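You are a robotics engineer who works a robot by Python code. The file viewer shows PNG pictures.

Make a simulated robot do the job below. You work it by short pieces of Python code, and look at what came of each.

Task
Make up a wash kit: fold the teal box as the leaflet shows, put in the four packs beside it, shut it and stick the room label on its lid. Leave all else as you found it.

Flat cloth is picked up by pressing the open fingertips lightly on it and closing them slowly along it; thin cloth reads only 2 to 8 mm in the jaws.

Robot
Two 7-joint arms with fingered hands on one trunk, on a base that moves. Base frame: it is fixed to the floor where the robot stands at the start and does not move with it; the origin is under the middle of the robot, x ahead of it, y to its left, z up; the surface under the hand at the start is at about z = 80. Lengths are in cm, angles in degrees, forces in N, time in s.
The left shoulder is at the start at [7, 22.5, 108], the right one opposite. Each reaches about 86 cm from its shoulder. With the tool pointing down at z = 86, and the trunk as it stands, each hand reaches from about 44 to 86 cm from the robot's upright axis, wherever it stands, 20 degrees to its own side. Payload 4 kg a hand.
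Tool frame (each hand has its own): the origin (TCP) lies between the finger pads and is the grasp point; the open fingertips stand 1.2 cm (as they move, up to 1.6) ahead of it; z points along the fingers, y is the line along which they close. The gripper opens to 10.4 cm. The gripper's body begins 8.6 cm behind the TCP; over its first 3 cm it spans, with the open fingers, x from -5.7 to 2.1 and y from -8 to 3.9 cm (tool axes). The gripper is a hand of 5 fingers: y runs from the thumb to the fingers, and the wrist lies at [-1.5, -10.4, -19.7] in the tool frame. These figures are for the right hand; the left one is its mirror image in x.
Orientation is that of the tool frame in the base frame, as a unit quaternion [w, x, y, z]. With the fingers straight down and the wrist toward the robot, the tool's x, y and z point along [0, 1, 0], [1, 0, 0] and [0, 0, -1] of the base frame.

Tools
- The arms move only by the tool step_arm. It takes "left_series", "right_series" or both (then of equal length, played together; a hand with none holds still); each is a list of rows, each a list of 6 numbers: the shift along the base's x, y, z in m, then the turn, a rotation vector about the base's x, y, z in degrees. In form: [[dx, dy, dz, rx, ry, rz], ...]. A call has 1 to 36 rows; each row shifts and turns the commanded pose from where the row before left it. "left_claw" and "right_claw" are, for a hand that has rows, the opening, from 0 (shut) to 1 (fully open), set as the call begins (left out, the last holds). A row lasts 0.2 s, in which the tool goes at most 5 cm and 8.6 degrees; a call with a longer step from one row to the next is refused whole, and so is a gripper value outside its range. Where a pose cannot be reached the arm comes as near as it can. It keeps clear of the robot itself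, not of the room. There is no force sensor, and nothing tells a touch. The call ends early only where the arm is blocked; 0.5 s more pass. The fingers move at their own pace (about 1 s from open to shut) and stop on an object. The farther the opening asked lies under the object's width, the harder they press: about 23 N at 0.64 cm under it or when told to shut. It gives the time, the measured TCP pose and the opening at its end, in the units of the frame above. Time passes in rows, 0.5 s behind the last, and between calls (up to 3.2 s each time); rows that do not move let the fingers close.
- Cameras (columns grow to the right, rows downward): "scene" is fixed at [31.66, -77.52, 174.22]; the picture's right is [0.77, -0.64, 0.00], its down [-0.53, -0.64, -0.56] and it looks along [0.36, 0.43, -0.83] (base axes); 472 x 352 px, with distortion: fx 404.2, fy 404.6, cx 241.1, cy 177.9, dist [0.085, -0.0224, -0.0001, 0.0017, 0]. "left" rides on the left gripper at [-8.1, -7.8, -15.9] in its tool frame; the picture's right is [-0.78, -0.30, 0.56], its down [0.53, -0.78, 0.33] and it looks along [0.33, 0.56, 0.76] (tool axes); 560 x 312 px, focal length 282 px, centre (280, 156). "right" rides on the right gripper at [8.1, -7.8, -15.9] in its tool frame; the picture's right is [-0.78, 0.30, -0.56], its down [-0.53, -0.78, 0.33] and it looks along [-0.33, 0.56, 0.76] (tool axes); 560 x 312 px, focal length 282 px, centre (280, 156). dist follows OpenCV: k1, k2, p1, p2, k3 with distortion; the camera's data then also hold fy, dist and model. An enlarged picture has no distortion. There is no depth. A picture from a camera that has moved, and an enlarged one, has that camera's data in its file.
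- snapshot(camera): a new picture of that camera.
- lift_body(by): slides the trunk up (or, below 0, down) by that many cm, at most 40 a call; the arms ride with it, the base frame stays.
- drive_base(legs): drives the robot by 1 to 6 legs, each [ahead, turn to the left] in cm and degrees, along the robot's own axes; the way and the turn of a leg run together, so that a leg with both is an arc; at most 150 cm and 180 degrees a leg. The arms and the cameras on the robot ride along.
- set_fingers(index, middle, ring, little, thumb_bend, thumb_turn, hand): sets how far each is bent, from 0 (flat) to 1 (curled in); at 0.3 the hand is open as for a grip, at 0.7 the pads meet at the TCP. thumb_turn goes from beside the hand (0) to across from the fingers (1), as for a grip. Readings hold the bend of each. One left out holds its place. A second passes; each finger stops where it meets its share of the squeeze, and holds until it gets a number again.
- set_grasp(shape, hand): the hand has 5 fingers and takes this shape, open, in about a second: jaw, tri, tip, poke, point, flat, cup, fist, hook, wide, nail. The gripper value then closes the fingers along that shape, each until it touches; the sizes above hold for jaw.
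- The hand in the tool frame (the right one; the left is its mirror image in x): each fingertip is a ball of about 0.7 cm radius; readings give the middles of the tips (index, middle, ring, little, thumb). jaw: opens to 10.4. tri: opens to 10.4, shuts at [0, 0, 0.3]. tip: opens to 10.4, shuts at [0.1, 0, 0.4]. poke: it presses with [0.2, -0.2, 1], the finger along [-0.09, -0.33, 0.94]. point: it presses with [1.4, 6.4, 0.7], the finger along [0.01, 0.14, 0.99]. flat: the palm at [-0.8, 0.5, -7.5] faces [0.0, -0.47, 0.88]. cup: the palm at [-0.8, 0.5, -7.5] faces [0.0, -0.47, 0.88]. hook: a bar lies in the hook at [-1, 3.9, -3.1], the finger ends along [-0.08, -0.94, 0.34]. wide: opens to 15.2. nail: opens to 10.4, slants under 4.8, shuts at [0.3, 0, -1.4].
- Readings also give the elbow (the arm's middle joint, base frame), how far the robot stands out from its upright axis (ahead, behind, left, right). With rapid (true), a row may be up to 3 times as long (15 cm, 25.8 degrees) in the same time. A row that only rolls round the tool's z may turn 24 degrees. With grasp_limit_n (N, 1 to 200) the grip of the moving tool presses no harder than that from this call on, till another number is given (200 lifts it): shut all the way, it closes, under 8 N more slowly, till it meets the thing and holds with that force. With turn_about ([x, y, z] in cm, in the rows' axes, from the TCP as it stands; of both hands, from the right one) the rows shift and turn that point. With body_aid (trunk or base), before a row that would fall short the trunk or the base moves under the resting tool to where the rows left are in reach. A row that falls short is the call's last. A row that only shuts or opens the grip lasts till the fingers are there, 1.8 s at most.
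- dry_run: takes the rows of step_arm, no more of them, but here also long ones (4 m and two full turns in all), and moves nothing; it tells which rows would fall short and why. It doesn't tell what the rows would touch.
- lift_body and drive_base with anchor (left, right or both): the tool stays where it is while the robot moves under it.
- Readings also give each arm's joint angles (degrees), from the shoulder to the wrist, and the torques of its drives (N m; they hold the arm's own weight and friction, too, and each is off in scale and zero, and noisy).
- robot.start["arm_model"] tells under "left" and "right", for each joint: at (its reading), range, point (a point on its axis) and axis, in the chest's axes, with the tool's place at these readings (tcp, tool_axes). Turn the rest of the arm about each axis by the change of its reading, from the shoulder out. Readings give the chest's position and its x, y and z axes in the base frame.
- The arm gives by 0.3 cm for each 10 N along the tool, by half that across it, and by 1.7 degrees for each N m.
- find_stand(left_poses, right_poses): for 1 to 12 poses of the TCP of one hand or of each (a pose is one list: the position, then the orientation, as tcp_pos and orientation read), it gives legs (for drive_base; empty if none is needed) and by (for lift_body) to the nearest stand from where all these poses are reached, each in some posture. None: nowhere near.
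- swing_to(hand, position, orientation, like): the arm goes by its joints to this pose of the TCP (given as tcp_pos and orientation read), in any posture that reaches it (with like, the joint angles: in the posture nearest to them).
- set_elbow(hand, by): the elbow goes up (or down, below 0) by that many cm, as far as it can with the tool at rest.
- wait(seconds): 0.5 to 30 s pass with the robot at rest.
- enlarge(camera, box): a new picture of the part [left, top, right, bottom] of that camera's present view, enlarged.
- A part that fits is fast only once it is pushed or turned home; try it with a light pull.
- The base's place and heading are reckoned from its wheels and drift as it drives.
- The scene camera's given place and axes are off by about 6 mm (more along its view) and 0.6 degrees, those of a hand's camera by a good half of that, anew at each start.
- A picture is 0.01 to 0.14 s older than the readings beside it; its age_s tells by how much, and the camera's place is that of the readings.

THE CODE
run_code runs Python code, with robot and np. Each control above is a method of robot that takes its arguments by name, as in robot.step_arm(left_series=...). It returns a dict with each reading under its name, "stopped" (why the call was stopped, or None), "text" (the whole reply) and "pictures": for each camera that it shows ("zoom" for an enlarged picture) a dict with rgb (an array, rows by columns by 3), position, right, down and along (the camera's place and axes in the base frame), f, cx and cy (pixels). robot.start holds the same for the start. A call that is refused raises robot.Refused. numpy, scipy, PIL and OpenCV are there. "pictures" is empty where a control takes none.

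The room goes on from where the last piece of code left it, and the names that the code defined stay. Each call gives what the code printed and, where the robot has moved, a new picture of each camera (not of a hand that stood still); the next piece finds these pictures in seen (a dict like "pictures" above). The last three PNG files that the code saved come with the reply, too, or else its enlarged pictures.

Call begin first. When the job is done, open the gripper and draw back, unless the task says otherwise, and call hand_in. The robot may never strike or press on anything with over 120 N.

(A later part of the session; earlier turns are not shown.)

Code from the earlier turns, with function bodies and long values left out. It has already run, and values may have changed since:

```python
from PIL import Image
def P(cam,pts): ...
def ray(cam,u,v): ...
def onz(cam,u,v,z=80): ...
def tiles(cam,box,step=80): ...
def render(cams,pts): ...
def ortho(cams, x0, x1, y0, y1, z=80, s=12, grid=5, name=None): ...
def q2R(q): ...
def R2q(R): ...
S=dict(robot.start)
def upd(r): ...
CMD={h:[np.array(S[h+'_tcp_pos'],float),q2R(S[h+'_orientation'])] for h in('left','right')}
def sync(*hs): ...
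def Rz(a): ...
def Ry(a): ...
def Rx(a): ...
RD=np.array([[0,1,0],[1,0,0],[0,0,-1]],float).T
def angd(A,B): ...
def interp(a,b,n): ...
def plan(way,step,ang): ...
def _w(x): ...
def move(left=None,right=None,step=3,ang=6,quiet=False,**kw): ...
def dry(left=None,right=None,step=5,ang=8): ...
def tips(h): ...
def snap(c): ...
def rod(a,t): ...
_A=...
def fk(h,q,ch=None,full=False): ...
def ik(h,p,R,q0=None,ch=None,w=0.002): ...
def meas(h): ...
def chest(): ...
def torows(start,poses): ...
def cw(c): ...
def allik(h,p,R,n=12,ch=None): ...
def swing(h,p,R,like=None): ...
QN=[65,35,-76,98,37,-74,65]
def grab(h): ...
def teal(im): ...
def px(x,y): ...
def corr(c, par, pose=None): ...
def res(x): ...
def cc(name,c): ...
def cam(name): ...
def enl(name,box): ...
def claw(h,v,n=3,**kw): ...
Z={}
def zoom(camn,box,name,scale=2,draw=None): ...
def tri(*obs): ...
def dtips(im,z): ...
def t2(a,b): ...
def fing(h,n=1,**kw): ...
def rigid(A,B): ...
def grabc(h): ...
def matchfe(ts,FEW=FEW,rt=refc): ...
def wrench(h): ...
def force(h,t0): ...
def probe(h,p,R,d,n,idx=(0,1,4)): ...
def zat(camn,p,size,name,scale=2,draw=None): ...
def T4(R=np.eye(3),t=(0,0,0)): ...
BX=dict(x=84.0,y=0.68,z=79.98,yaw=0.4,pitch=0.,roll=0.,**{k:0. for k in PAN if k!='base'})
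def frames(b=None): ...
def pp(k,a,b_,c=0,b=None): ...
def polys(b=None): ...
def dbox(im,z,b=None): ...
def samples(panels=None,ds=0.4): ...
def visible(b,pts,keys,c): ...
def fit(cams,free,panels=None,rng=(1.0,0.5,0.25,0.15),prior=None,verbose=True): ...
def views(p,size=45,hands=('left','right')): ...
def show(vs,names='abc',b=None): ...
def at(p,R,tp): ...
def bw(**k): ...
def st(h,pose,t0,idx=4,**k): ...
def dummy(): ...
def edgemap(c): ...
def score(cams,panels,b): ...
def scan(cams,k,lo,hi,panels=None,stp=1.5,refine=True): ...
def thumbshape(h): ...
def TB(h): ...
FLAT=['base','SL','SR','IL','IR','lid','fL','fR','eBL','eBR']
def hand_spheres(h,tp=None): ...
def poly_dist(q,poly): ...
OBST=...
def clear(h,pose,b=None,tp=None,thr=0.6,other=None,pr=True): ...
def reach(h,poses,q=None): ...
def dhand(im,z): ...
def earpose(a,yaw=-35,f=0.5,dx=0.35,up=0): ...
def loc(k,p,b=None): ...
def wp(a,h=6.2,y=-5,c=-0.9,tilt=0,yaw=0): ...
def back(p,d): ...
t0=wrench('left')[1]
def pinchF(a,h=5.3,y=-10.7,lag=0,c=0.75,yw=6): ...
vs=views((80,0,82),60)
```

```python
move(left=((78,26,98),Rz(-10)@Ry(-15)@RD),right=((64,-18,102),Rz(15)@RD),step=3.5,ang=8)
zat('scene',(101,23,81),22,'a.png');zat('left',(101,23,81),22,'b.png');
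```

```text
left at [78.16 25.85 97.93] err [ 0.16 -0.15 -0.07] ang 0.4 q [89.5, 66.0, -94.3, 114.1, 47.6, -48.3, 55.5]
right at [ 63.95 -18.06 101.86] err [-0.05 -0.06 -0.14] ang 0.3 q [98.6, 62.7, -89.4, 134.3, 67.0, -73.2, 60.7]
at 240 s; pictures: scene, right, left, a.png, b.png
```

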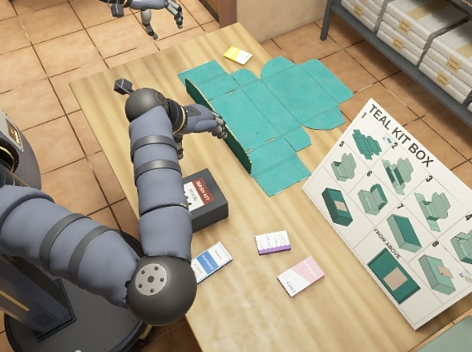

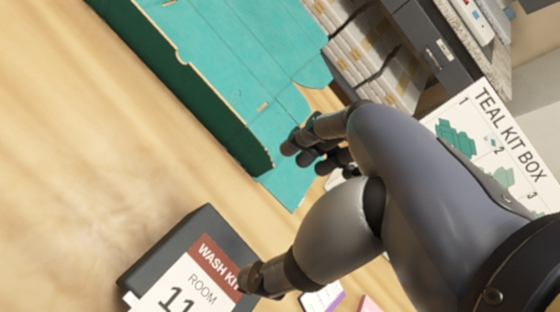

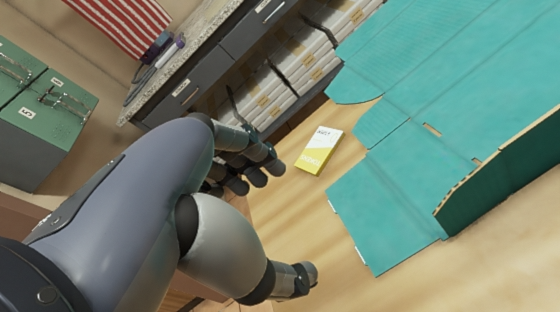

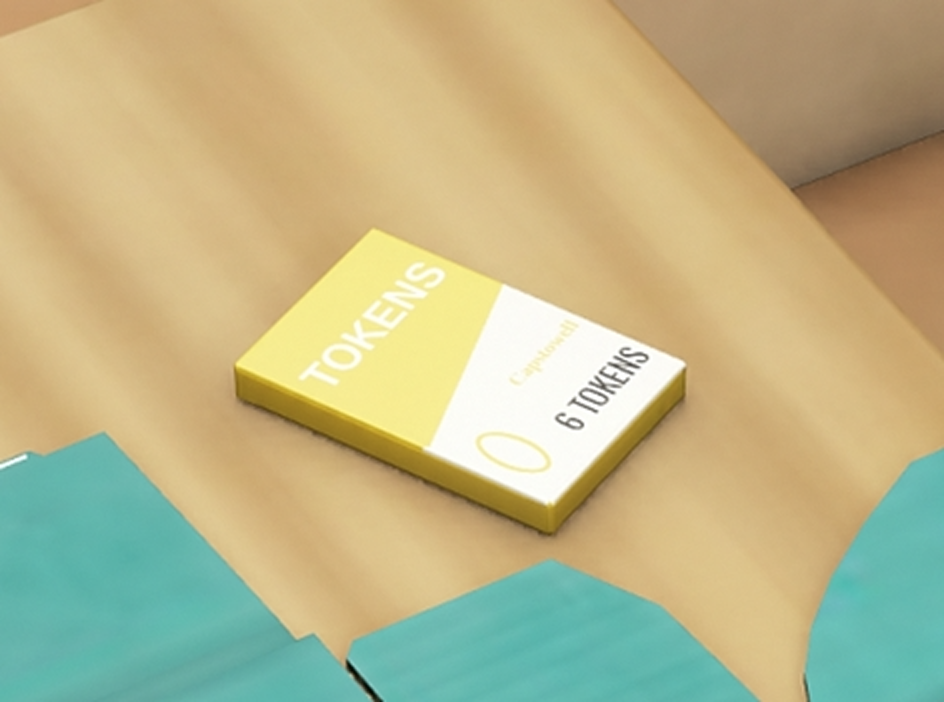

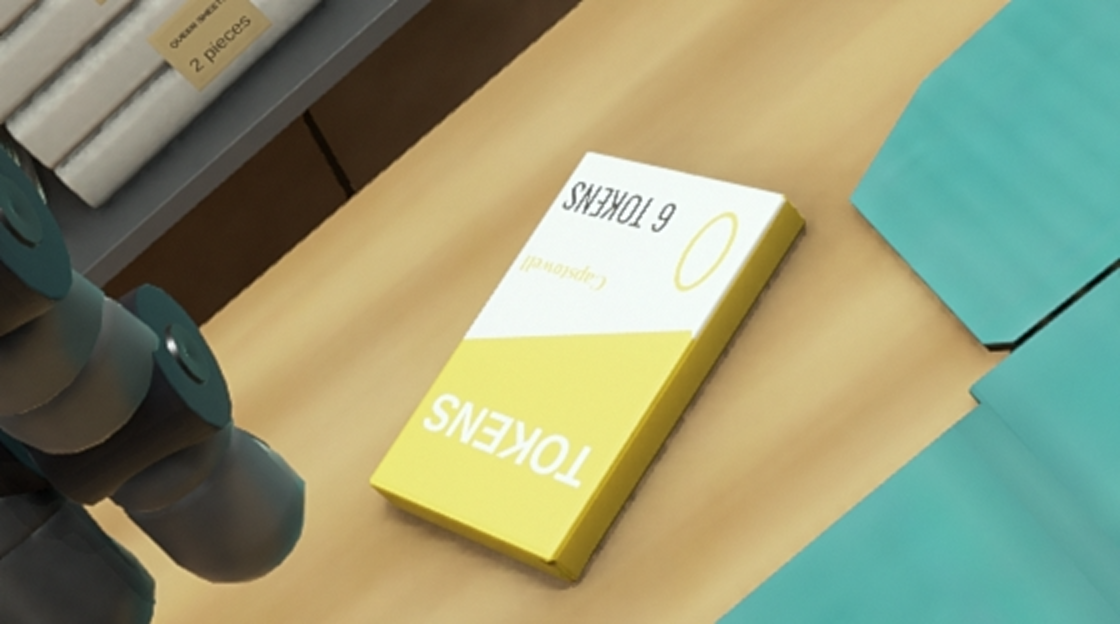

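```python
TK=np.array([tri(('a',*a),('b',*b))[0] for a,b in[((373,228),(371,483)),((235,364),(553,560)),((551,503),(785,194)),((686,362),(588,152))]])
print(TK,tri(('a',552,535),('b',806,224)))
ctr=TK.mean(0); print(ctr,np.linalg.norm(TK[0]-TK[1]),np.linalg.norm(TK[1]-TK[2]))
ax=(TK[0]-TK[1])+(TK[3]-TK[2]); ya=np.degrees(np.arctan2(ax[1],ax[0])); print(ya)
c0,CR=chest()
for dz in(0,-8,-12):
  for nm,R in(('short0',Rz(ya)@RD),('short10',Rz(ya)@Ry(-10)@RD),('long30',Rz(ya)@Ry(-30)@Rz(-90)@RD),('long45',Rz(ya)@Ry(-45)@Rz(-90)@RD)):
    q,e,a=ik('left',np.r_[ctr[:2],81],R,None,(c0+[0,0,dz],CR)); print(dz,nm,np.round(q),'%.1f %.1f'%(e,a))
```

```text
[[101.54  28.24  80.56]
 [ 96.53  25.93  80.55]
 [100.03  18.38  80.59]
 [105.04  20.69  80.58]] (array([100.1 ,  18.44,  79.61]), np.float64(0.027981641930446548))
[100.78  23.31  80.57] 5.517326334027402 8.318314677324066
24.809065672548698
0 short0 [ 75.   2. -84.   7.  56. -42.  45.] 1.5 3.5
0 short10 [ 73.   1. -80.   8.  39. -38.  55.] 0.2 0.4
0 long30 [  73.    9.  -90.    7.  130.  -37. -101.] 0.9 1.9
0 long45 [ 63.  19. -64.  33.  84. -24. -85.] 0.0 0.0
-8 short0 [ 82.   2. -76.   7.  52. -51.  40.] 0.6 1.5
-8 short10 [ 77.  12. -76.  32.  35. -54.  59.] 0.0 0.0
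-8 long30 [ 75.  14. -54.  19.  84. -48. -85.] 0.0 0.0
-8 long45 [ 70.  26. -69.  47.  75. -30. -66.] 0.0 0.0
-12 short0 [ 85.   2. -71.   8.  49. -55.  38.] 0.4 1.0
-12 short10 [ 80.  14. -77.  36.  37. -58.  58.] 0.0 0.0
-12 long30 [ 77.  17. -55.  26.  81. -51. -79.] 0.0 0.0
-12 long45 [ 73.  28. -70.  51.  74. -34. -62.] 0.0 0.0
at 240 s; pictures: none, as the robot has not moved
```

```python
r=upd(robot.lift_body(by=-6)); sync()
Rg=Rz(ya)@Ry(-38)@Rz(-90)@RD
def margin(h,q): rg=_A[h][5]; return np.minimum(q-rg[:,0],rg[:,1]-q).min()
for pt in((54,28),(54,15),(54,5)):
    for yw in(-25,0,30,60,90):
        R=Rz(yw)@Ry(-38)@Rz(-90)@RD; q,e,a=ik('left',np.r_[pt,81.],R,QN); print(pt,yw,np.round(q),'%.1f %.1f m%.0f'%(e,a,margin('left',q)),np.round(fk('left',q,None,True)[2][3]))
upd(robot.set_grasp(hand='left',shape='tip')); claw('left',1.0,n=4)
print(S['left_fingertips'])
del OBST['tokens']
PK=np.r_[ctr[:2],80.85]
g=at(PK,Rg,(0,0,0.25)); clear('left',g); reach('left',[g])
move(left=[((88,26,93),Rz(0)@Ry(-30)@Rz(-45)@RD),(g[0]+[0,0,5],Rg)],step=3,ang=8)
zat('scene',PK+[0,0,2],26,'a.png',draw=dtips);zat('left',PK,22,'b.png',scale=1.5);
```

```text
(54, 28) -25 [  65.   97.  -95.  126.  133.  -38. -136.] 0.0 0.0 m18 [ 24.  55. 112.]
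(54, 28) 0 [ 48. 101. -87. 137.  98. -10. -89.] 0.0 0.0 m7 [ 23.  55. 114.]
(54, 28) 30 [  63.   97. -107.  142.   -5.  -24.   26.] 2.3 5.2 m2 [ 24.  55. 111.]
(54, 28) 60 [  79.   61. -124.  142.    3.  -89.   59.] 5.0 5.4 m2 [ 43.  50. 106.]
(54, 28) 90 [  95.   39. -135.  142.   35. -109.  100.] 1.1 2.7 m2 [ 53.  42. 112.]
(54, 15) -25 [ 37.  78. -66. 137.  86. -31. -84.] 0.0 0.0 m7 [ 32.  54. 105.]
(54, 15) 0 [ 59.  77. -97. 142.  27. -26. -14.] 1.7 3.9 m2 [ 34.  54. 106.]
(54, 15) 30 [  77.   47. -122.  142.   -0.  -75.   46.] 5.2 2.8 m2 [ 49.  45. 105.]
(54, 15) 60 [  99.    9. -137.  142.   35. -103.  101.] 1.4 3.2 m2 [ 59.  26. 115.]
(54, 15) 90 [ 103.    3. -132.  134.   63. -102.  121.] 0.0 0.0 m10 [ 58.  23. 117.]
(54, 5) -25 [ 49.  58. -79. 139.  54. -39. -47.] 0.0 0.0 m5 [41. 49. 99.]
(54, 5) 0 [ 62.  49. -99. 142.  14. -53.   7.] 1.5 1.9 m2 [ 46.  46. 100.]
(54, 5) 30 [ 51.  29. -95. 142.  -2. -98.  28.] 0.9 1.4 m2 [49. 37. 92.]
(54, 5) 60 [  97.   -4. -126.  134.   45. -105.  101.] 0.0 0.0 m10 [ 59.  19. 114.]
(54, 5) 90 [ 101.  -11. -123.  119.   73. -104.  118.] 0.0 0.0 m11 [ 58.  15. 116.]
[[-0.01, 5.65, 0.35], [0.91, -0.39, -4.64], [2.54, -0.84, -5.54], [3.64, -0.86, -6.21], [0.01, -5.86, 0.29]]
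indT/table:0.2 thT/table:0.2
  ik [ 71.  22. -69.  36.  87. -35. -76.] e 0.0 a 0.0 elbow [ 56.  33. 102.]
left at [100.62  23.08  85.96] err [-0.03 -0.17 -0.09] ang 0.1 q [83.0, 26.0, -93.7, 42.9, 104.2, -30.6, -69.7]
at 248 s; pictures: scene, right, left, a.png, b.png
```

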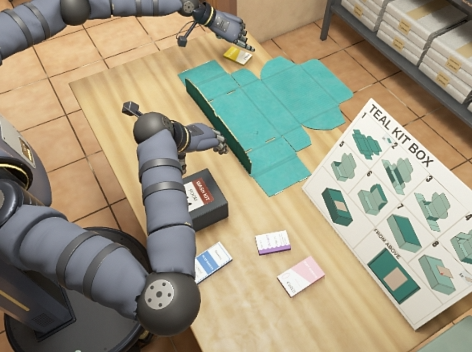

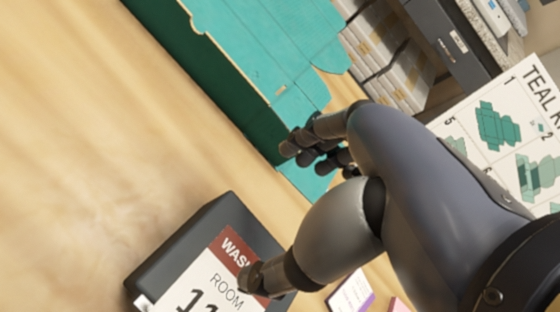

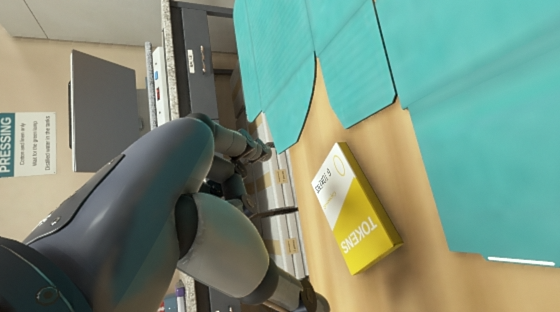

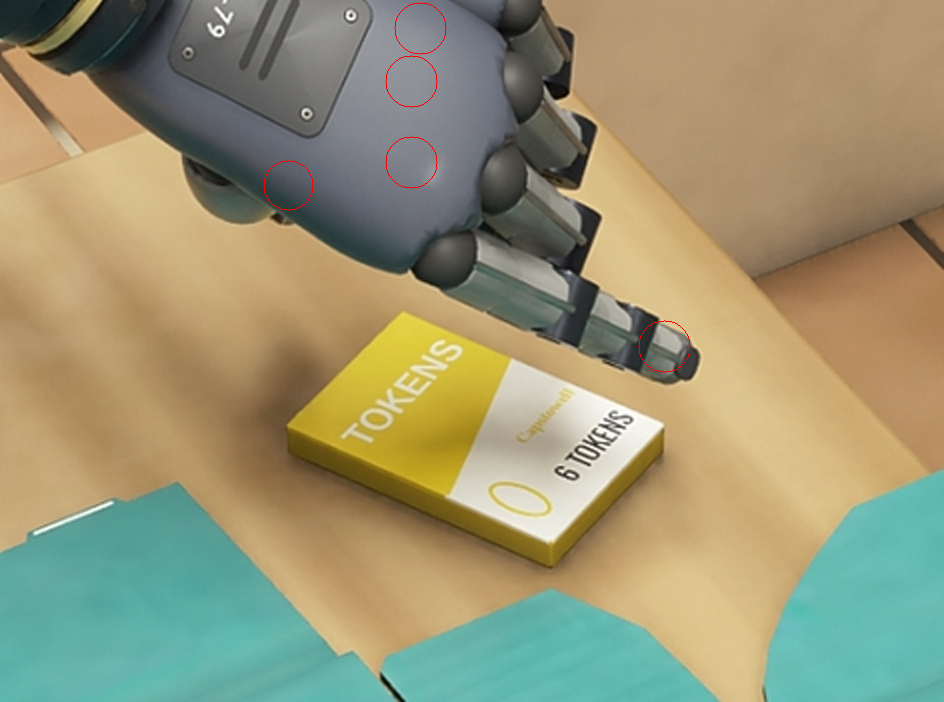

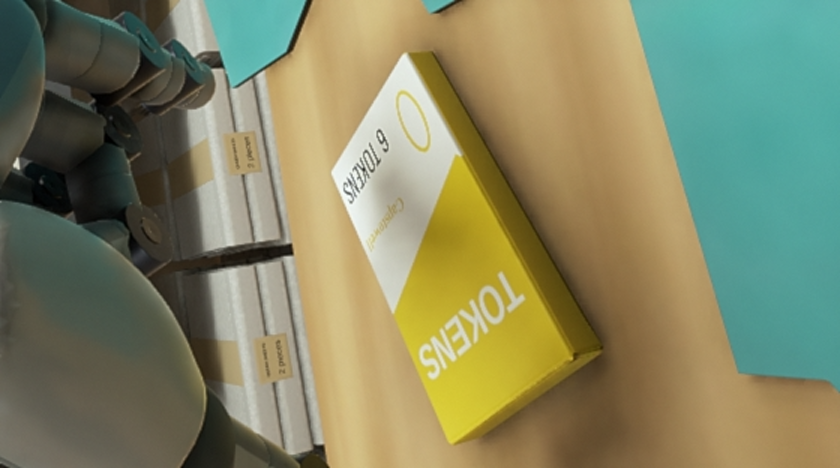

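```python
PK=np.array([100.65,23.25,80.8]); g=at(PK,Rg,(0,0,0.3))
move(left=(g[0]+[0,0,0.8],Rg),step=1.2)
t0=wrench('left')[1]
for dz in(0.3,0.0,-0.15): st('left',(g[0]+[0,0,dz],Rg),t0,idx=0)
claw('left',0.5,n=6,grasp_limit_n=12); print(S['left_grip_width'],S['left_fingertips'][0],S['left_fingertips'][4])
move(left=(g[0]+[0,0,4],Rg),step=0.8); print(S['left_grip_width'],S['left_elbow'],S['right_elbow'])
zat('scene',PK+[0,0,2],26,'a.png',scale=1.3);
```

```text
left at [100.62  23.25  81.81] err [ 0.14  0.08 -0.03] ang 0.3 q [77.8, 23.7, -90.1, 37.9, 105.4, -28.7, -75.9]
err [ 0.07  0.11 -0.13] tip [103.1   18.23  80.95] F [ 1.7 -0.5 -1.2]
err [ 0.11  0.07 -0.08] tip [103.15  18.2   80.7 ] F [-0.  -0.   0.2]
err [ 0.02 -0.09 -0.15] tip [103.06  18.04  80.48] F [-0.3  0.4  2.6]
8.08 [0.15, 4.63, 0.39] [0.15, -4.71, 0.32]
left at [100.58  23.2   85.  ] err [ 0.1   0.03 -0.04] ang 0.2 q [82.7, 25.7, -94.9, 42.4, 105.8, -29.6, -70.8]
7.74 [60.64, 26.56, 106.91] [35.27, -56.26, 113.43]
at 257 s; pictures: scene, left, a.png
```

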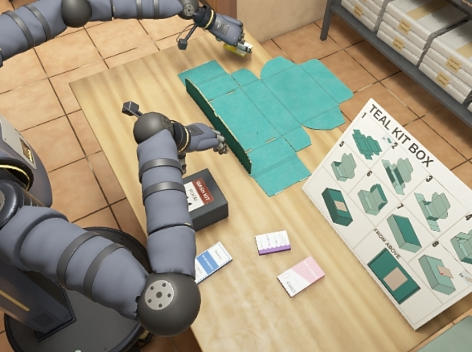

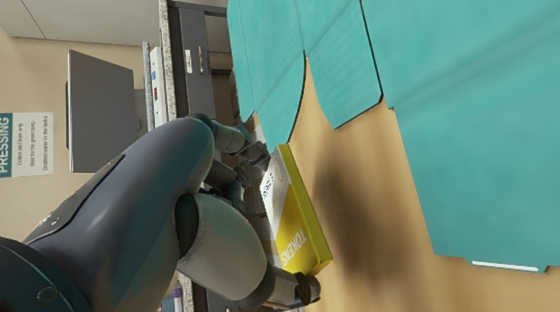

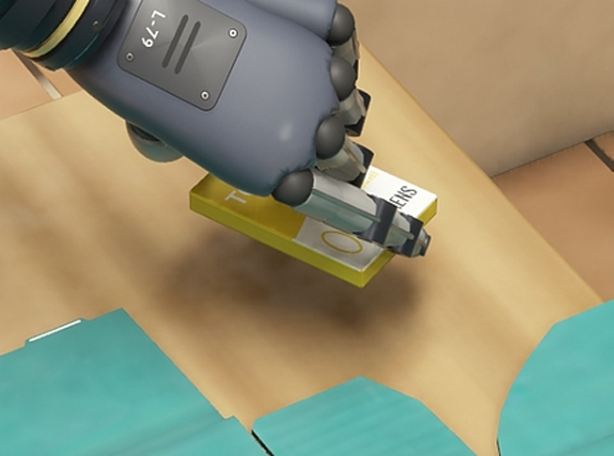

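```python
Rp=Rz(-20)@Ry(-38)@Rz(-90)@RD
gp=at((54,26,80.8),Rp,(0,0,0.3))
move(left=[((88,29,84),Rz(10)@Ry(-38)@Rz(-90)@RD),((70,29,84),Rz(-10)@Ry(-38)@Rz(-90)@RD),(gp[0]+[0,0,2.5],Rp)],step=2,ang=4)
print(S['left_grip_width'])
move(left=(gp[0]+[0,0,0.0],Rp),step=0.6)
claw('left',1.0,n=5)
move(left=[(gp[0]+[0,0,6],Rp),((62,30,98),Rz(-40)@Ry(-15)@RD)],step=2.5)
zat('scene',(54,26,81),26,'a.png',scale=1.3);
```

```text
left at [53.86 25.94 83.67] err [ 0.04 -0.12  0.13] ang 0.5 q [62.0, 99.2, -89.1, 133.2, 126.4, -32.9, -122.6]
8.03
left at [53.86 25.97 81.14] err [ 0.03 -0.09  0.1 ] ang 0.4 q [60.0, 96.6, -92.1, 130.7, 127.2, -29.9, -127.0]
left at [62.13 30.18 97.76] err [ 0.13  0.18 -0.24] ang 0.2 q [66.1, 97.9, -61.7, 128.2, 105.9, -40.6, -13.6]
at 271 s; pictures: scene, left, a.png
```

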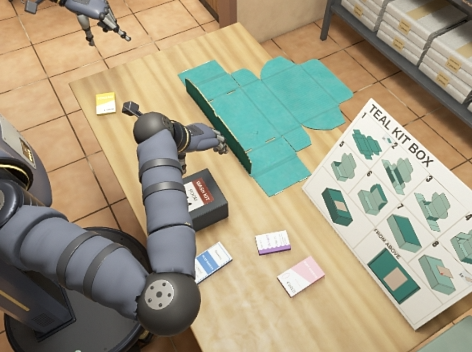

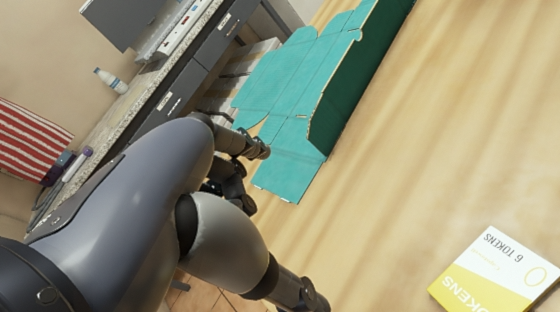

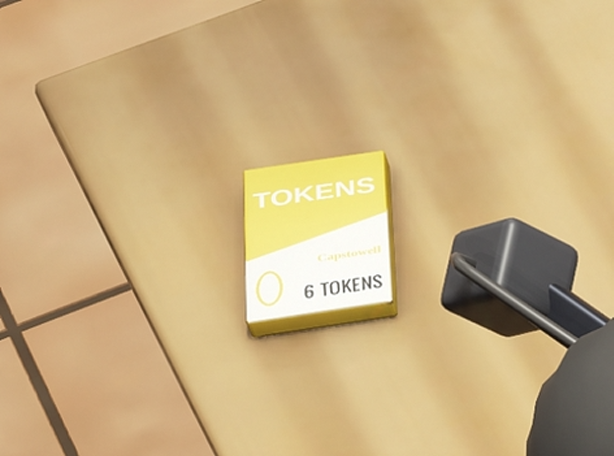

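```python
OBST['tokens']=((49.5,21,79),(58.5,31,81))
def rel(p,R=None,b=None):
    b=b or BX; Rb=Rz(b['yaw']); w=np.array([b['x'],b['y'],79.98])+Rb@np.array(p,float)
    return w if R is None else (w,Rb@R)
vs=views((82,0,82),65); fit(vs,['x','y','yaw'],FLAT,rng=(.7,.4,.2)); scan(vs,'F',80,100,['F','eFR','eFL'],stp=1.5)
GP=np.array([-7.65+0.1,8,5.4]); g=rel(GP,RD)
claw('right',0.55)
clear('right',g); reach('right',[back(g,7),g,rel(GP,RD,bw(x=77,y=3,yaw=25))])
move(right=[((70,-2,97),RD),back(g,6),g],step=3,ang=8)
claw('right',0,n=6,grasp_limit_n=20); print(S['right_fingertips'])
way=[rel(GP+[0,0,0.2],RD,bw(x=x_,y=y_,yaw=w_)) for x_,y_,w_ in((BX['x'],BX['y'],BX['yaw']),(82,1,0),(79,2.5,12),(77,3,25))]
move(right=way,step=1.0,ang=2.5)
BX.update(x=77,y=3,yaw=25)
vs=views((80,5,82),70); fit(vs,['x','y','yaw'],FLAT,rng=(3,2,1,.5,.25)); show(vs[:2])
```

```text
fit {'x': 85.8, 'y': -1.24, 'yaw': -0.96} n 846 inl 0.79
scan F 89.0 84.3/77.3 fit {'F': 88.7} n 322 inl 0.70

  ik [ 95.   6. -94.  83.  59. -80.  82.] e 0.0 a 0.0 elbow [ 59. -24. 114.]
  ik [ 85.   6. -93.  82.  48. -79.  83.] e 0.0 a 0.0 elbow [ 59. -24. 108.]
  ik [ 83.  16. -93. 109.  46. -75.  74.] e 0.0 a 0.0 elbow [ 58. -30. 107.]
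right at [78.72  7.1  85.24] err [ 0.34  0.22 -0.14] ang 0.6 q [87.3, 5.0, -97.6, 80.9, 51.7, -76.0, 84.1]
[[0.42, 0.17, 0.39], [-1.04, 0.28, 0.26], [-2.82, 0.19, 0.14], [-4.29, 0.11, -1.17], [0.03, -0.99, 0.29]]
right at [66.98  7.17 85.48] err [ 0.21  0.11 -0.1 ] ang 0.2 q [89.2, 15.0, -99.8, 109.0, 49.2, -70.5, 78.8]
fit {'x': 79.32, 'y': 1.71, 'yaw': 24.21} n 241 inl 0.37
at 282 s; pictures: scene, right, r.png, a.png, b.png
```

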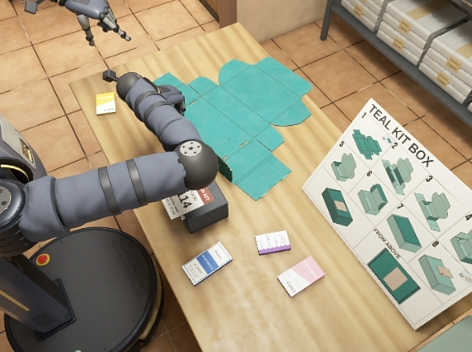

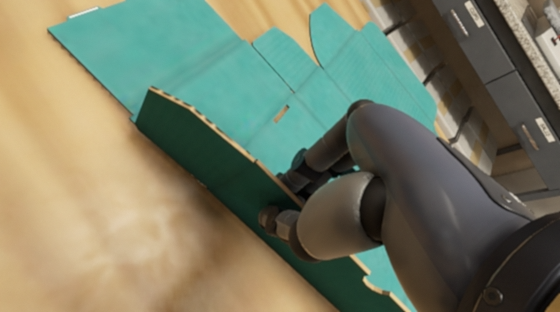

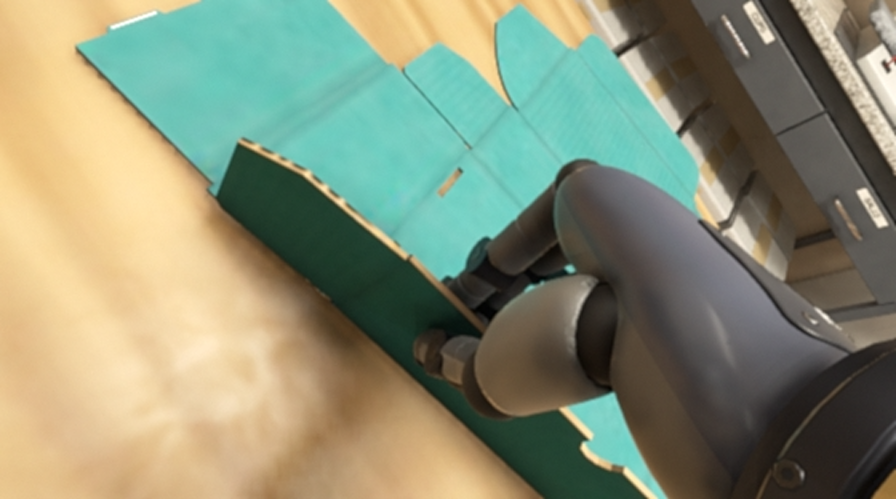

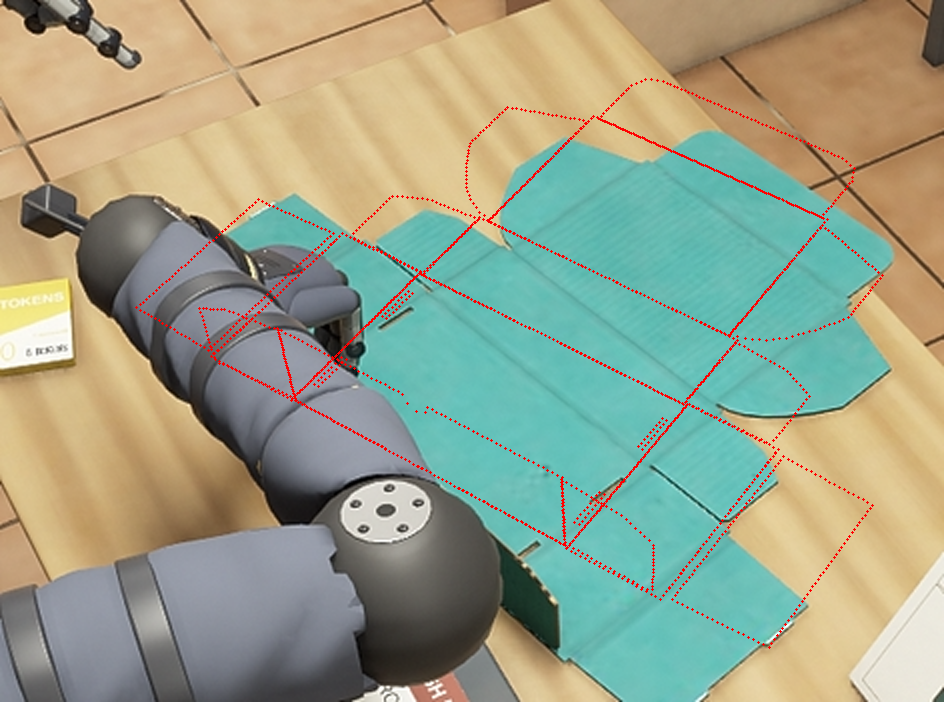

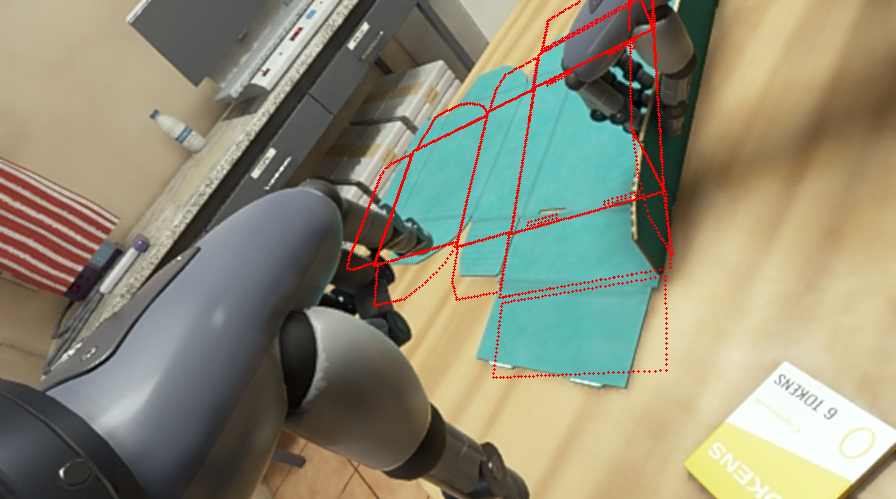

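```python
def setpose(c,pairs):
    b=bw(x=0,y=0,yaw=0); A=np.array([pp(k,a,b_,b=b)[:2] for (k,a,b_),uv in pairs]); B=np.array([onz(c,*uv,pp(k,a,b_)[2])[:2] for (k,a,b_),uv in pairs])
    an,R,t=rigid(A,B); BX.update(x=t[0],y=t[1],yaw=an); print('pose',t,an,np.abs(A@R.T+t-B).max())
setpose(Z['a'],[(('IL',7.32,-7.1),(295,194)),(('IR',7.32,7.1),(807,606)),(('fR',6.55,11.95),(890,369))])
fit(vs,['x','y','yaw'],FLAT,rng=(1,.5,.25,.15)); scan(vs,'F',60,110,['F','eFR','eFL']); show(vs[:1]); print(S['right_fingertips'])
```

```text
pose [75.78  0.47] 11.602340355196464 0.15476698309526782
fit {'x': 75.87, 'y': 0.55, 'yaw': 11.62} n 813 inl 0.88
scan F 88.5 49.5/23.7 fit {'F': 88.16} n 148 inl 0.84
[[0.53, 0.36, 0.41], [-1.08, 0.21, 0.27], [-2.64, -0.24, -0.01], [-4.29, 0.11, -1.17], [-0.02, -0.92, 0.12]]
at 282 s; pictures: a.png
```

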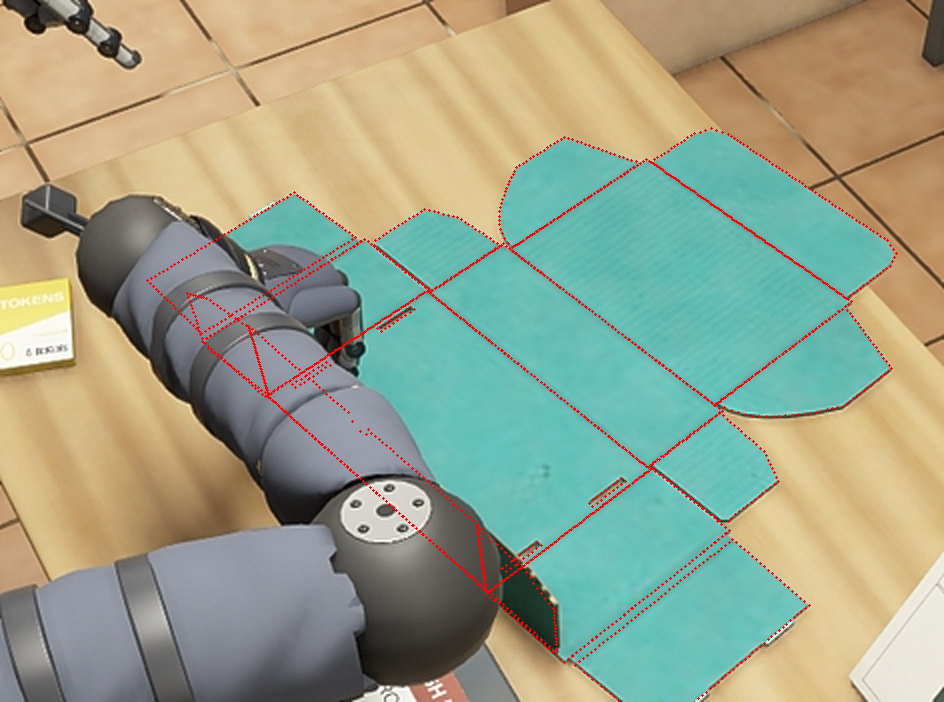

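```python
p=CMD['right'][0]
move(right=[(p,Rz(40)@RD),(p,Rz(25)@RD)],step=1,ang=3)
BX.update(x=77,y=3,yaw=25)
upd(robot.set_grasp(hand='left',shape='flat')); upd(robot.wait(seconds=1.5)); print(S['left_bend'],S['left_fingertips'])
vs=views((80,5,82),70)
best=max(((score(vs[:1],FLAT,bw(yaw=w_,x=(p[:2]-(Rz(w_)@GP)[:2])[0],y=(p[:2]-(Rz(w_)@GP)[:2])[1])),w_) for w_ in np.arange(12,36,0.7))); w_=best[1]
BX.update(yaw=w_,x=(p[:2]-(Rz(w_)@GP)[:2])[0],y=(p[:2]-(Rz(w_)@GP)[:2])[1])
fit(vs,['x','y','yaw'],FLAT,rng=(1,.5,.25,.15)); show(vs[:1])
IT=np.array(S['left_fingertips'][0])
def spat(p,slope=12,yaw=0,roll=0): 
    R=Rz(BX['yaw'])@Ry(roll)@Rz(-90+yaw)@Ry(-(28-slope))@RD; return at(rel(p),R,IT)
for y_ in(23,9):
    s_=spat((15.0,y_,1.0)); clear('left',s_,bw(B=20)); reach('left',[s_])
```

```text
right at [66.95  7.15 85.62] err [0.17 0.09 0.04] ang 0.4 q [89.3, 15.1, -99.5, 109.1, 49.4, -70.6, 78.3]
[0.01, 0.0, 0.0, 0.03, 0.32, 0.0] [[-1.09, 9.39, -2.14], [1.09, 10.65, -1.88], [3.29, 9.85, -2.38], [5.51, 7.26, -3.26], [-4.02, 5.66, -4.74]]
fit {'x': 76.46, 'y': 1.96, 'yaw': 20.24} n 853 inl 0.83
indT/table:0.4 midT/table:0.5
  ik [ 53.  42. -38.  40. 108. -80. -90.] e 0.0 a 0.0 elbow [47. 44. 97.]
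ind2/B:-0.7 th3/eBL:-0.6 th2/eBL:-0.6 ind2/fL:-0.6 ind2/eBL:-0.5 mid1/fL:-0.5 th1/eBL:-0.4 ind1/fL:-0.4 palm/fL:-0.4 ind3/B:-0.3 ind2/lid:-0.3 ind3/lid:-0.3 ind1/eBL:-0.3 rin1/fL:-0.3 ind3/fL:-0.2 mid2/fL:-0.1 thT/eBL:-0.0 lit1/fL:0.1 ind1/B:0.3 ind3/eBL:0.3 palm/eBL:0.3 mid2/lid:0.4 indT/table:0.4 rin2/fL:0.5 midT/table:0.5
  ik [ 55.  31. -42.  44. 102. -70. -79.] e 0.0 a 0.0 elbow [51. 38. 96.]
at 287 s; pictures: scene, left, l.png, r.png, a.png
```

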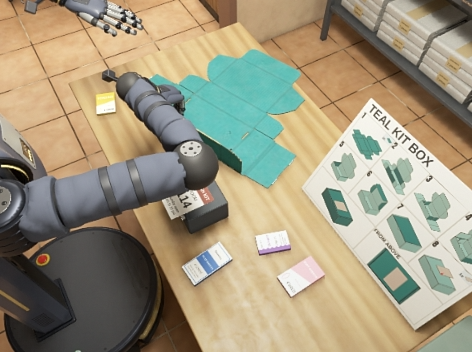

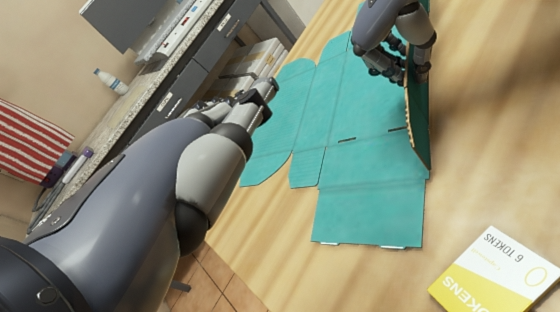

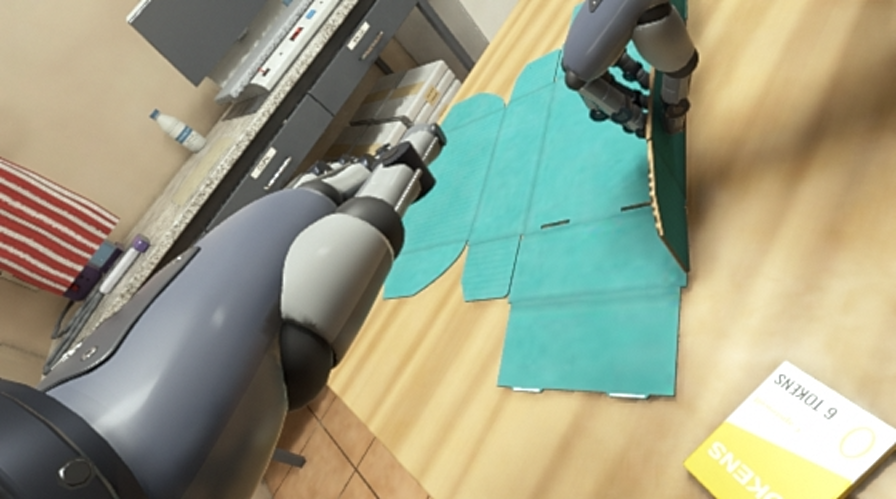

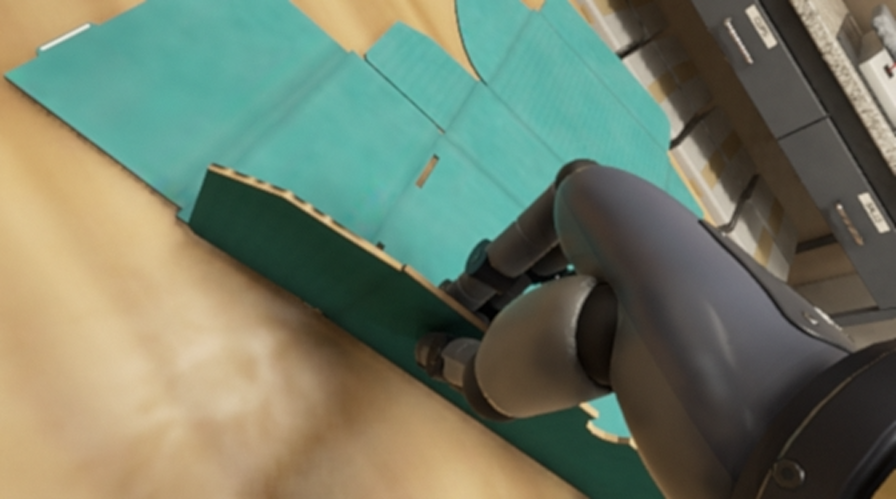

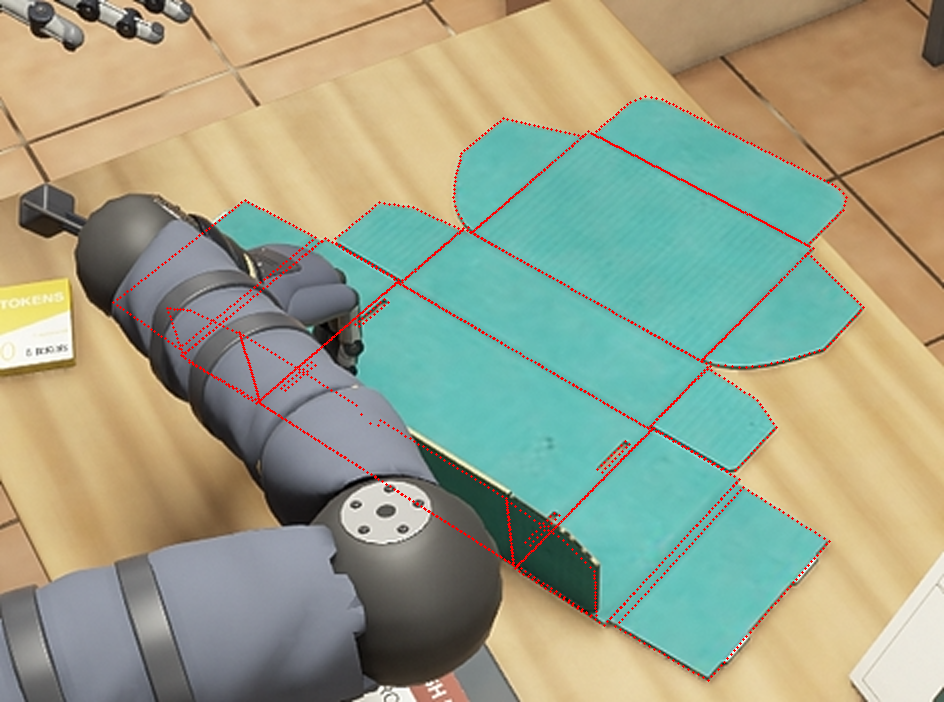

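```python
s0=spat((17,24,1.15))
reach('left',[(s0[0]+[0,0,8],s0[1]),s0]); clear('left',s0,thr=1.5)
move(left=[((74,30,97),Rz(-60)@Ry(-15)@RD),(s0[0]+[0,0,8],s0[1]),(s0[0]+[0,0,1],s0[1])],step=2.5,ang=6)
move(left=s0,step=0.5)
G0=(CMD['right'][0].copy(),CMD['right'][1].copy())
Rb=Rz(BX['yaw'])
G1=(G0[0]+Rb@[0.3,-0.6,6.5],Rb@Rx(10)@Ry(8)@Rb.T@G0[1])
move(right=G1,step=0.8)
vs=views((84,12,82),60); show(vs[:2])
```

```text
ik [ 63.  45. -43.  39. 110. -85. -85.] e 0.0 a 0.0 elbow [ 49.  45. 101.]
  ik [ 60.  36. -33.  23. 100. -86. -98.] e 0.0 a 0.0 elbow [51. 41. 99.]
indT/table:0.5 midT/table:0.6 rinT/table:0.9 mid3/table:0.9 ind3/table:1.0 litT/table:1.0 mid2/table:1.1 rin3/table:1.2 rin2/table:1.3 ind2/table:1.4 lit3/table:1.5
left at [82.3  38.4  77.27] err [ 0.09 -0.25 -0.21] ang 0.4 q [63.4, 40.1, -56.9, 25.6, 121.6, -81.0, -98.3]
left at [82.39 38.66 76.19] err [ 0.18  0.02 -0.29] ang 0.4 q [64.3, 38.5, -59.8, 21.4, 124.0, -81.4, -101.0]
right at [67.36  6.76 92.06] err [ 0.1   0.16 -0.02] ang 0.4 q [93.5, 20.0, -91.4, 105.1, 70.6, -66.4, 67.5]
at 293 s; pictures: scene, right, left, r.png, a.png, b.png
```

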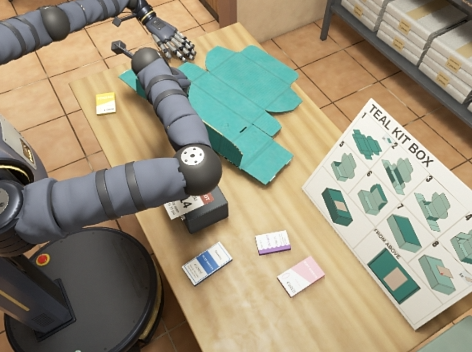

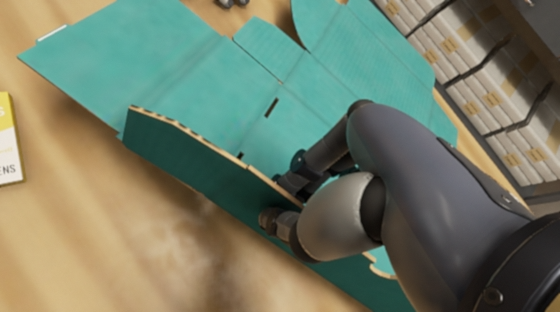

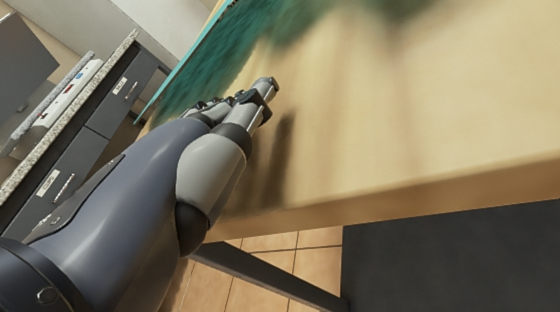

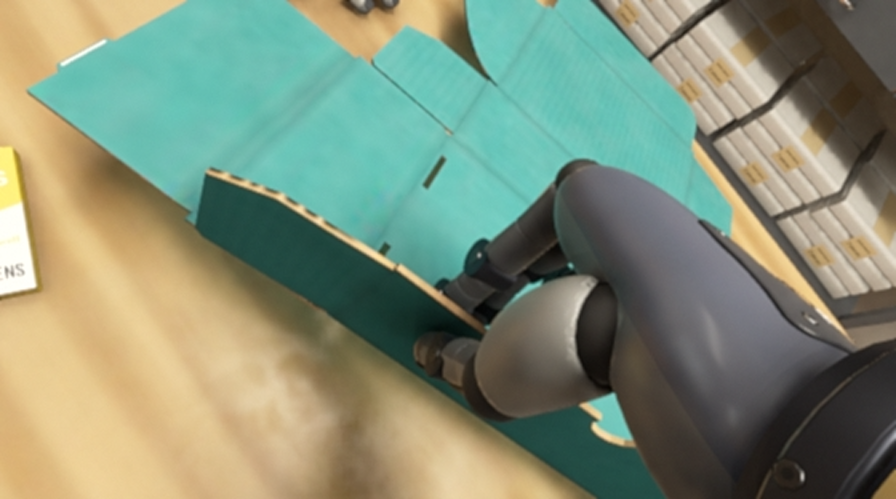

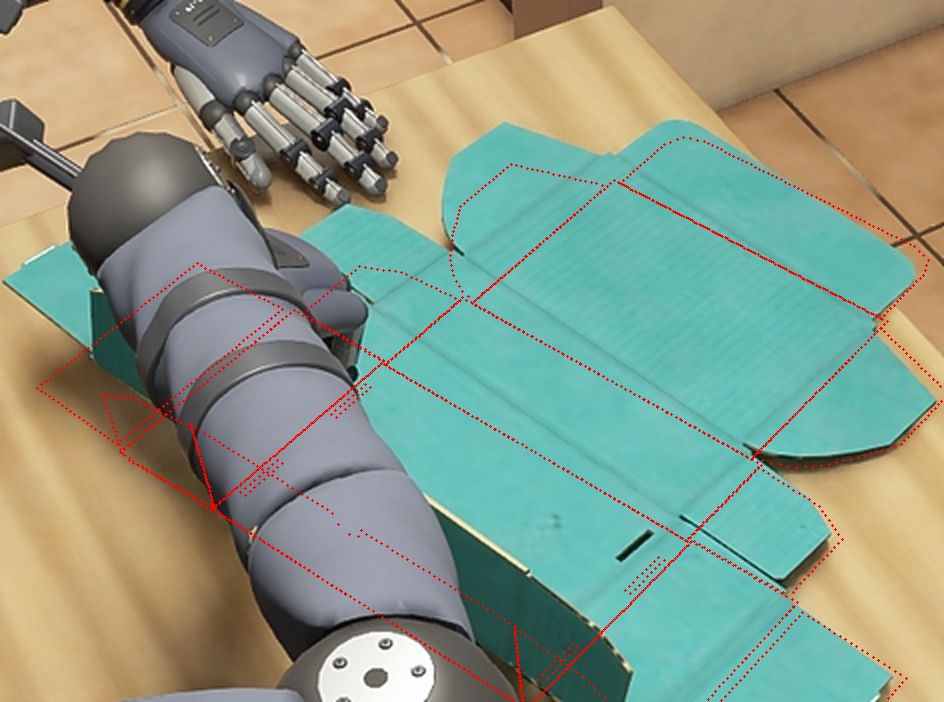

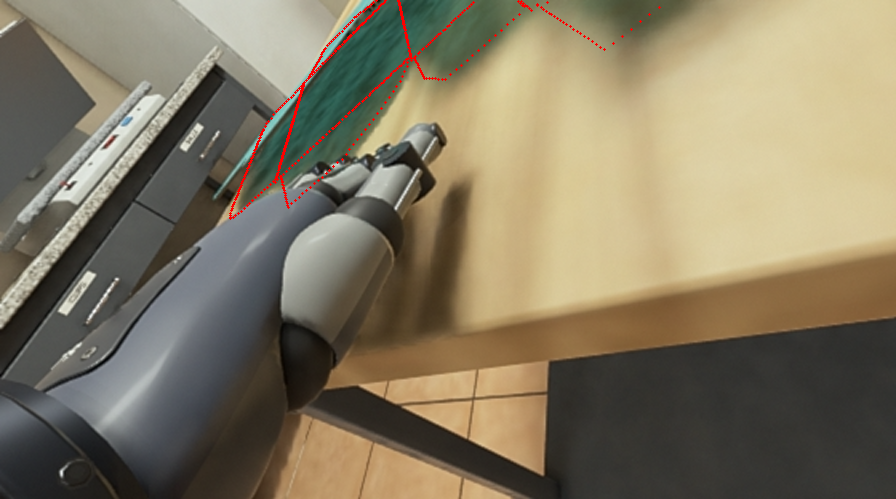

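```python
t0=wrench('left')[1]
for y_ in(19,15,11,8): st('left',spat((17,y_,1.25),slope=10),t0,idx=0,step=1.2)
move(right=(G0[0]+[0,0,0.1],G0[1]),step=0.7)
vs=views((84,12,82),60); Image.fromarray(vs[0]['rgb']).save('c.png')
claw('right',0.55,n=5)
move(right=[back(CMD['right'],8),rel((-8,-8,16),Rz(30)@RD)],step=2.5)
vs=views((82,8,82),70); BX['B']=15; fit(vs,['x','y','yaw'],['base','SL','SR','IL','IR','F','eFL','eFR'],rng=(1.5,1,.5,.25)); scan(vs,'B',0,40,['B','eBR','lid','fR','tuck'],stp=1); show(vs)
```

```text
err [ 0.05 -0.01 -0.19] tip [85.9  25.65 81.03] F [-0.1 -0.4 -1.4]
err [ 0.21  0.04 -0.25] tip [87.44 21.95 80.97] F [-0.5 -0.4 -1.5]
err [ 0.25  0.14 -0.04] tip [88.87 18.29 81.16] F [-1.2  0.5 -0.9]
err [ 0.04  0.04 -0.24] tip [89.7  15.4  81.01] F [-1.1  0.7 -0.7]
right at [66.85  7.15 85.47] err [ 0.07  0.09 -0.21] ang 0.2 q [90.5, 15.0, -100.5, 109.3, 50.2, -69.5, 79.1]
right at [71.79 -8.23 95.85] err [ 0.08  0.09 -0.13] ang 0.7 q [97.4, 44.2, -90.7, 107.9, 86.8, -56.6, 15.7]
fit {'x': 76.96, 'y': 1.55, 'yaw': 15.63} n 339 inl 0.51
scan B 10.0 61.4/9.8 fit {'B': 9.74} n 186 inl 0.48
at 306 s; pictures: scene, right, left, a.png, b.png, c.png
```

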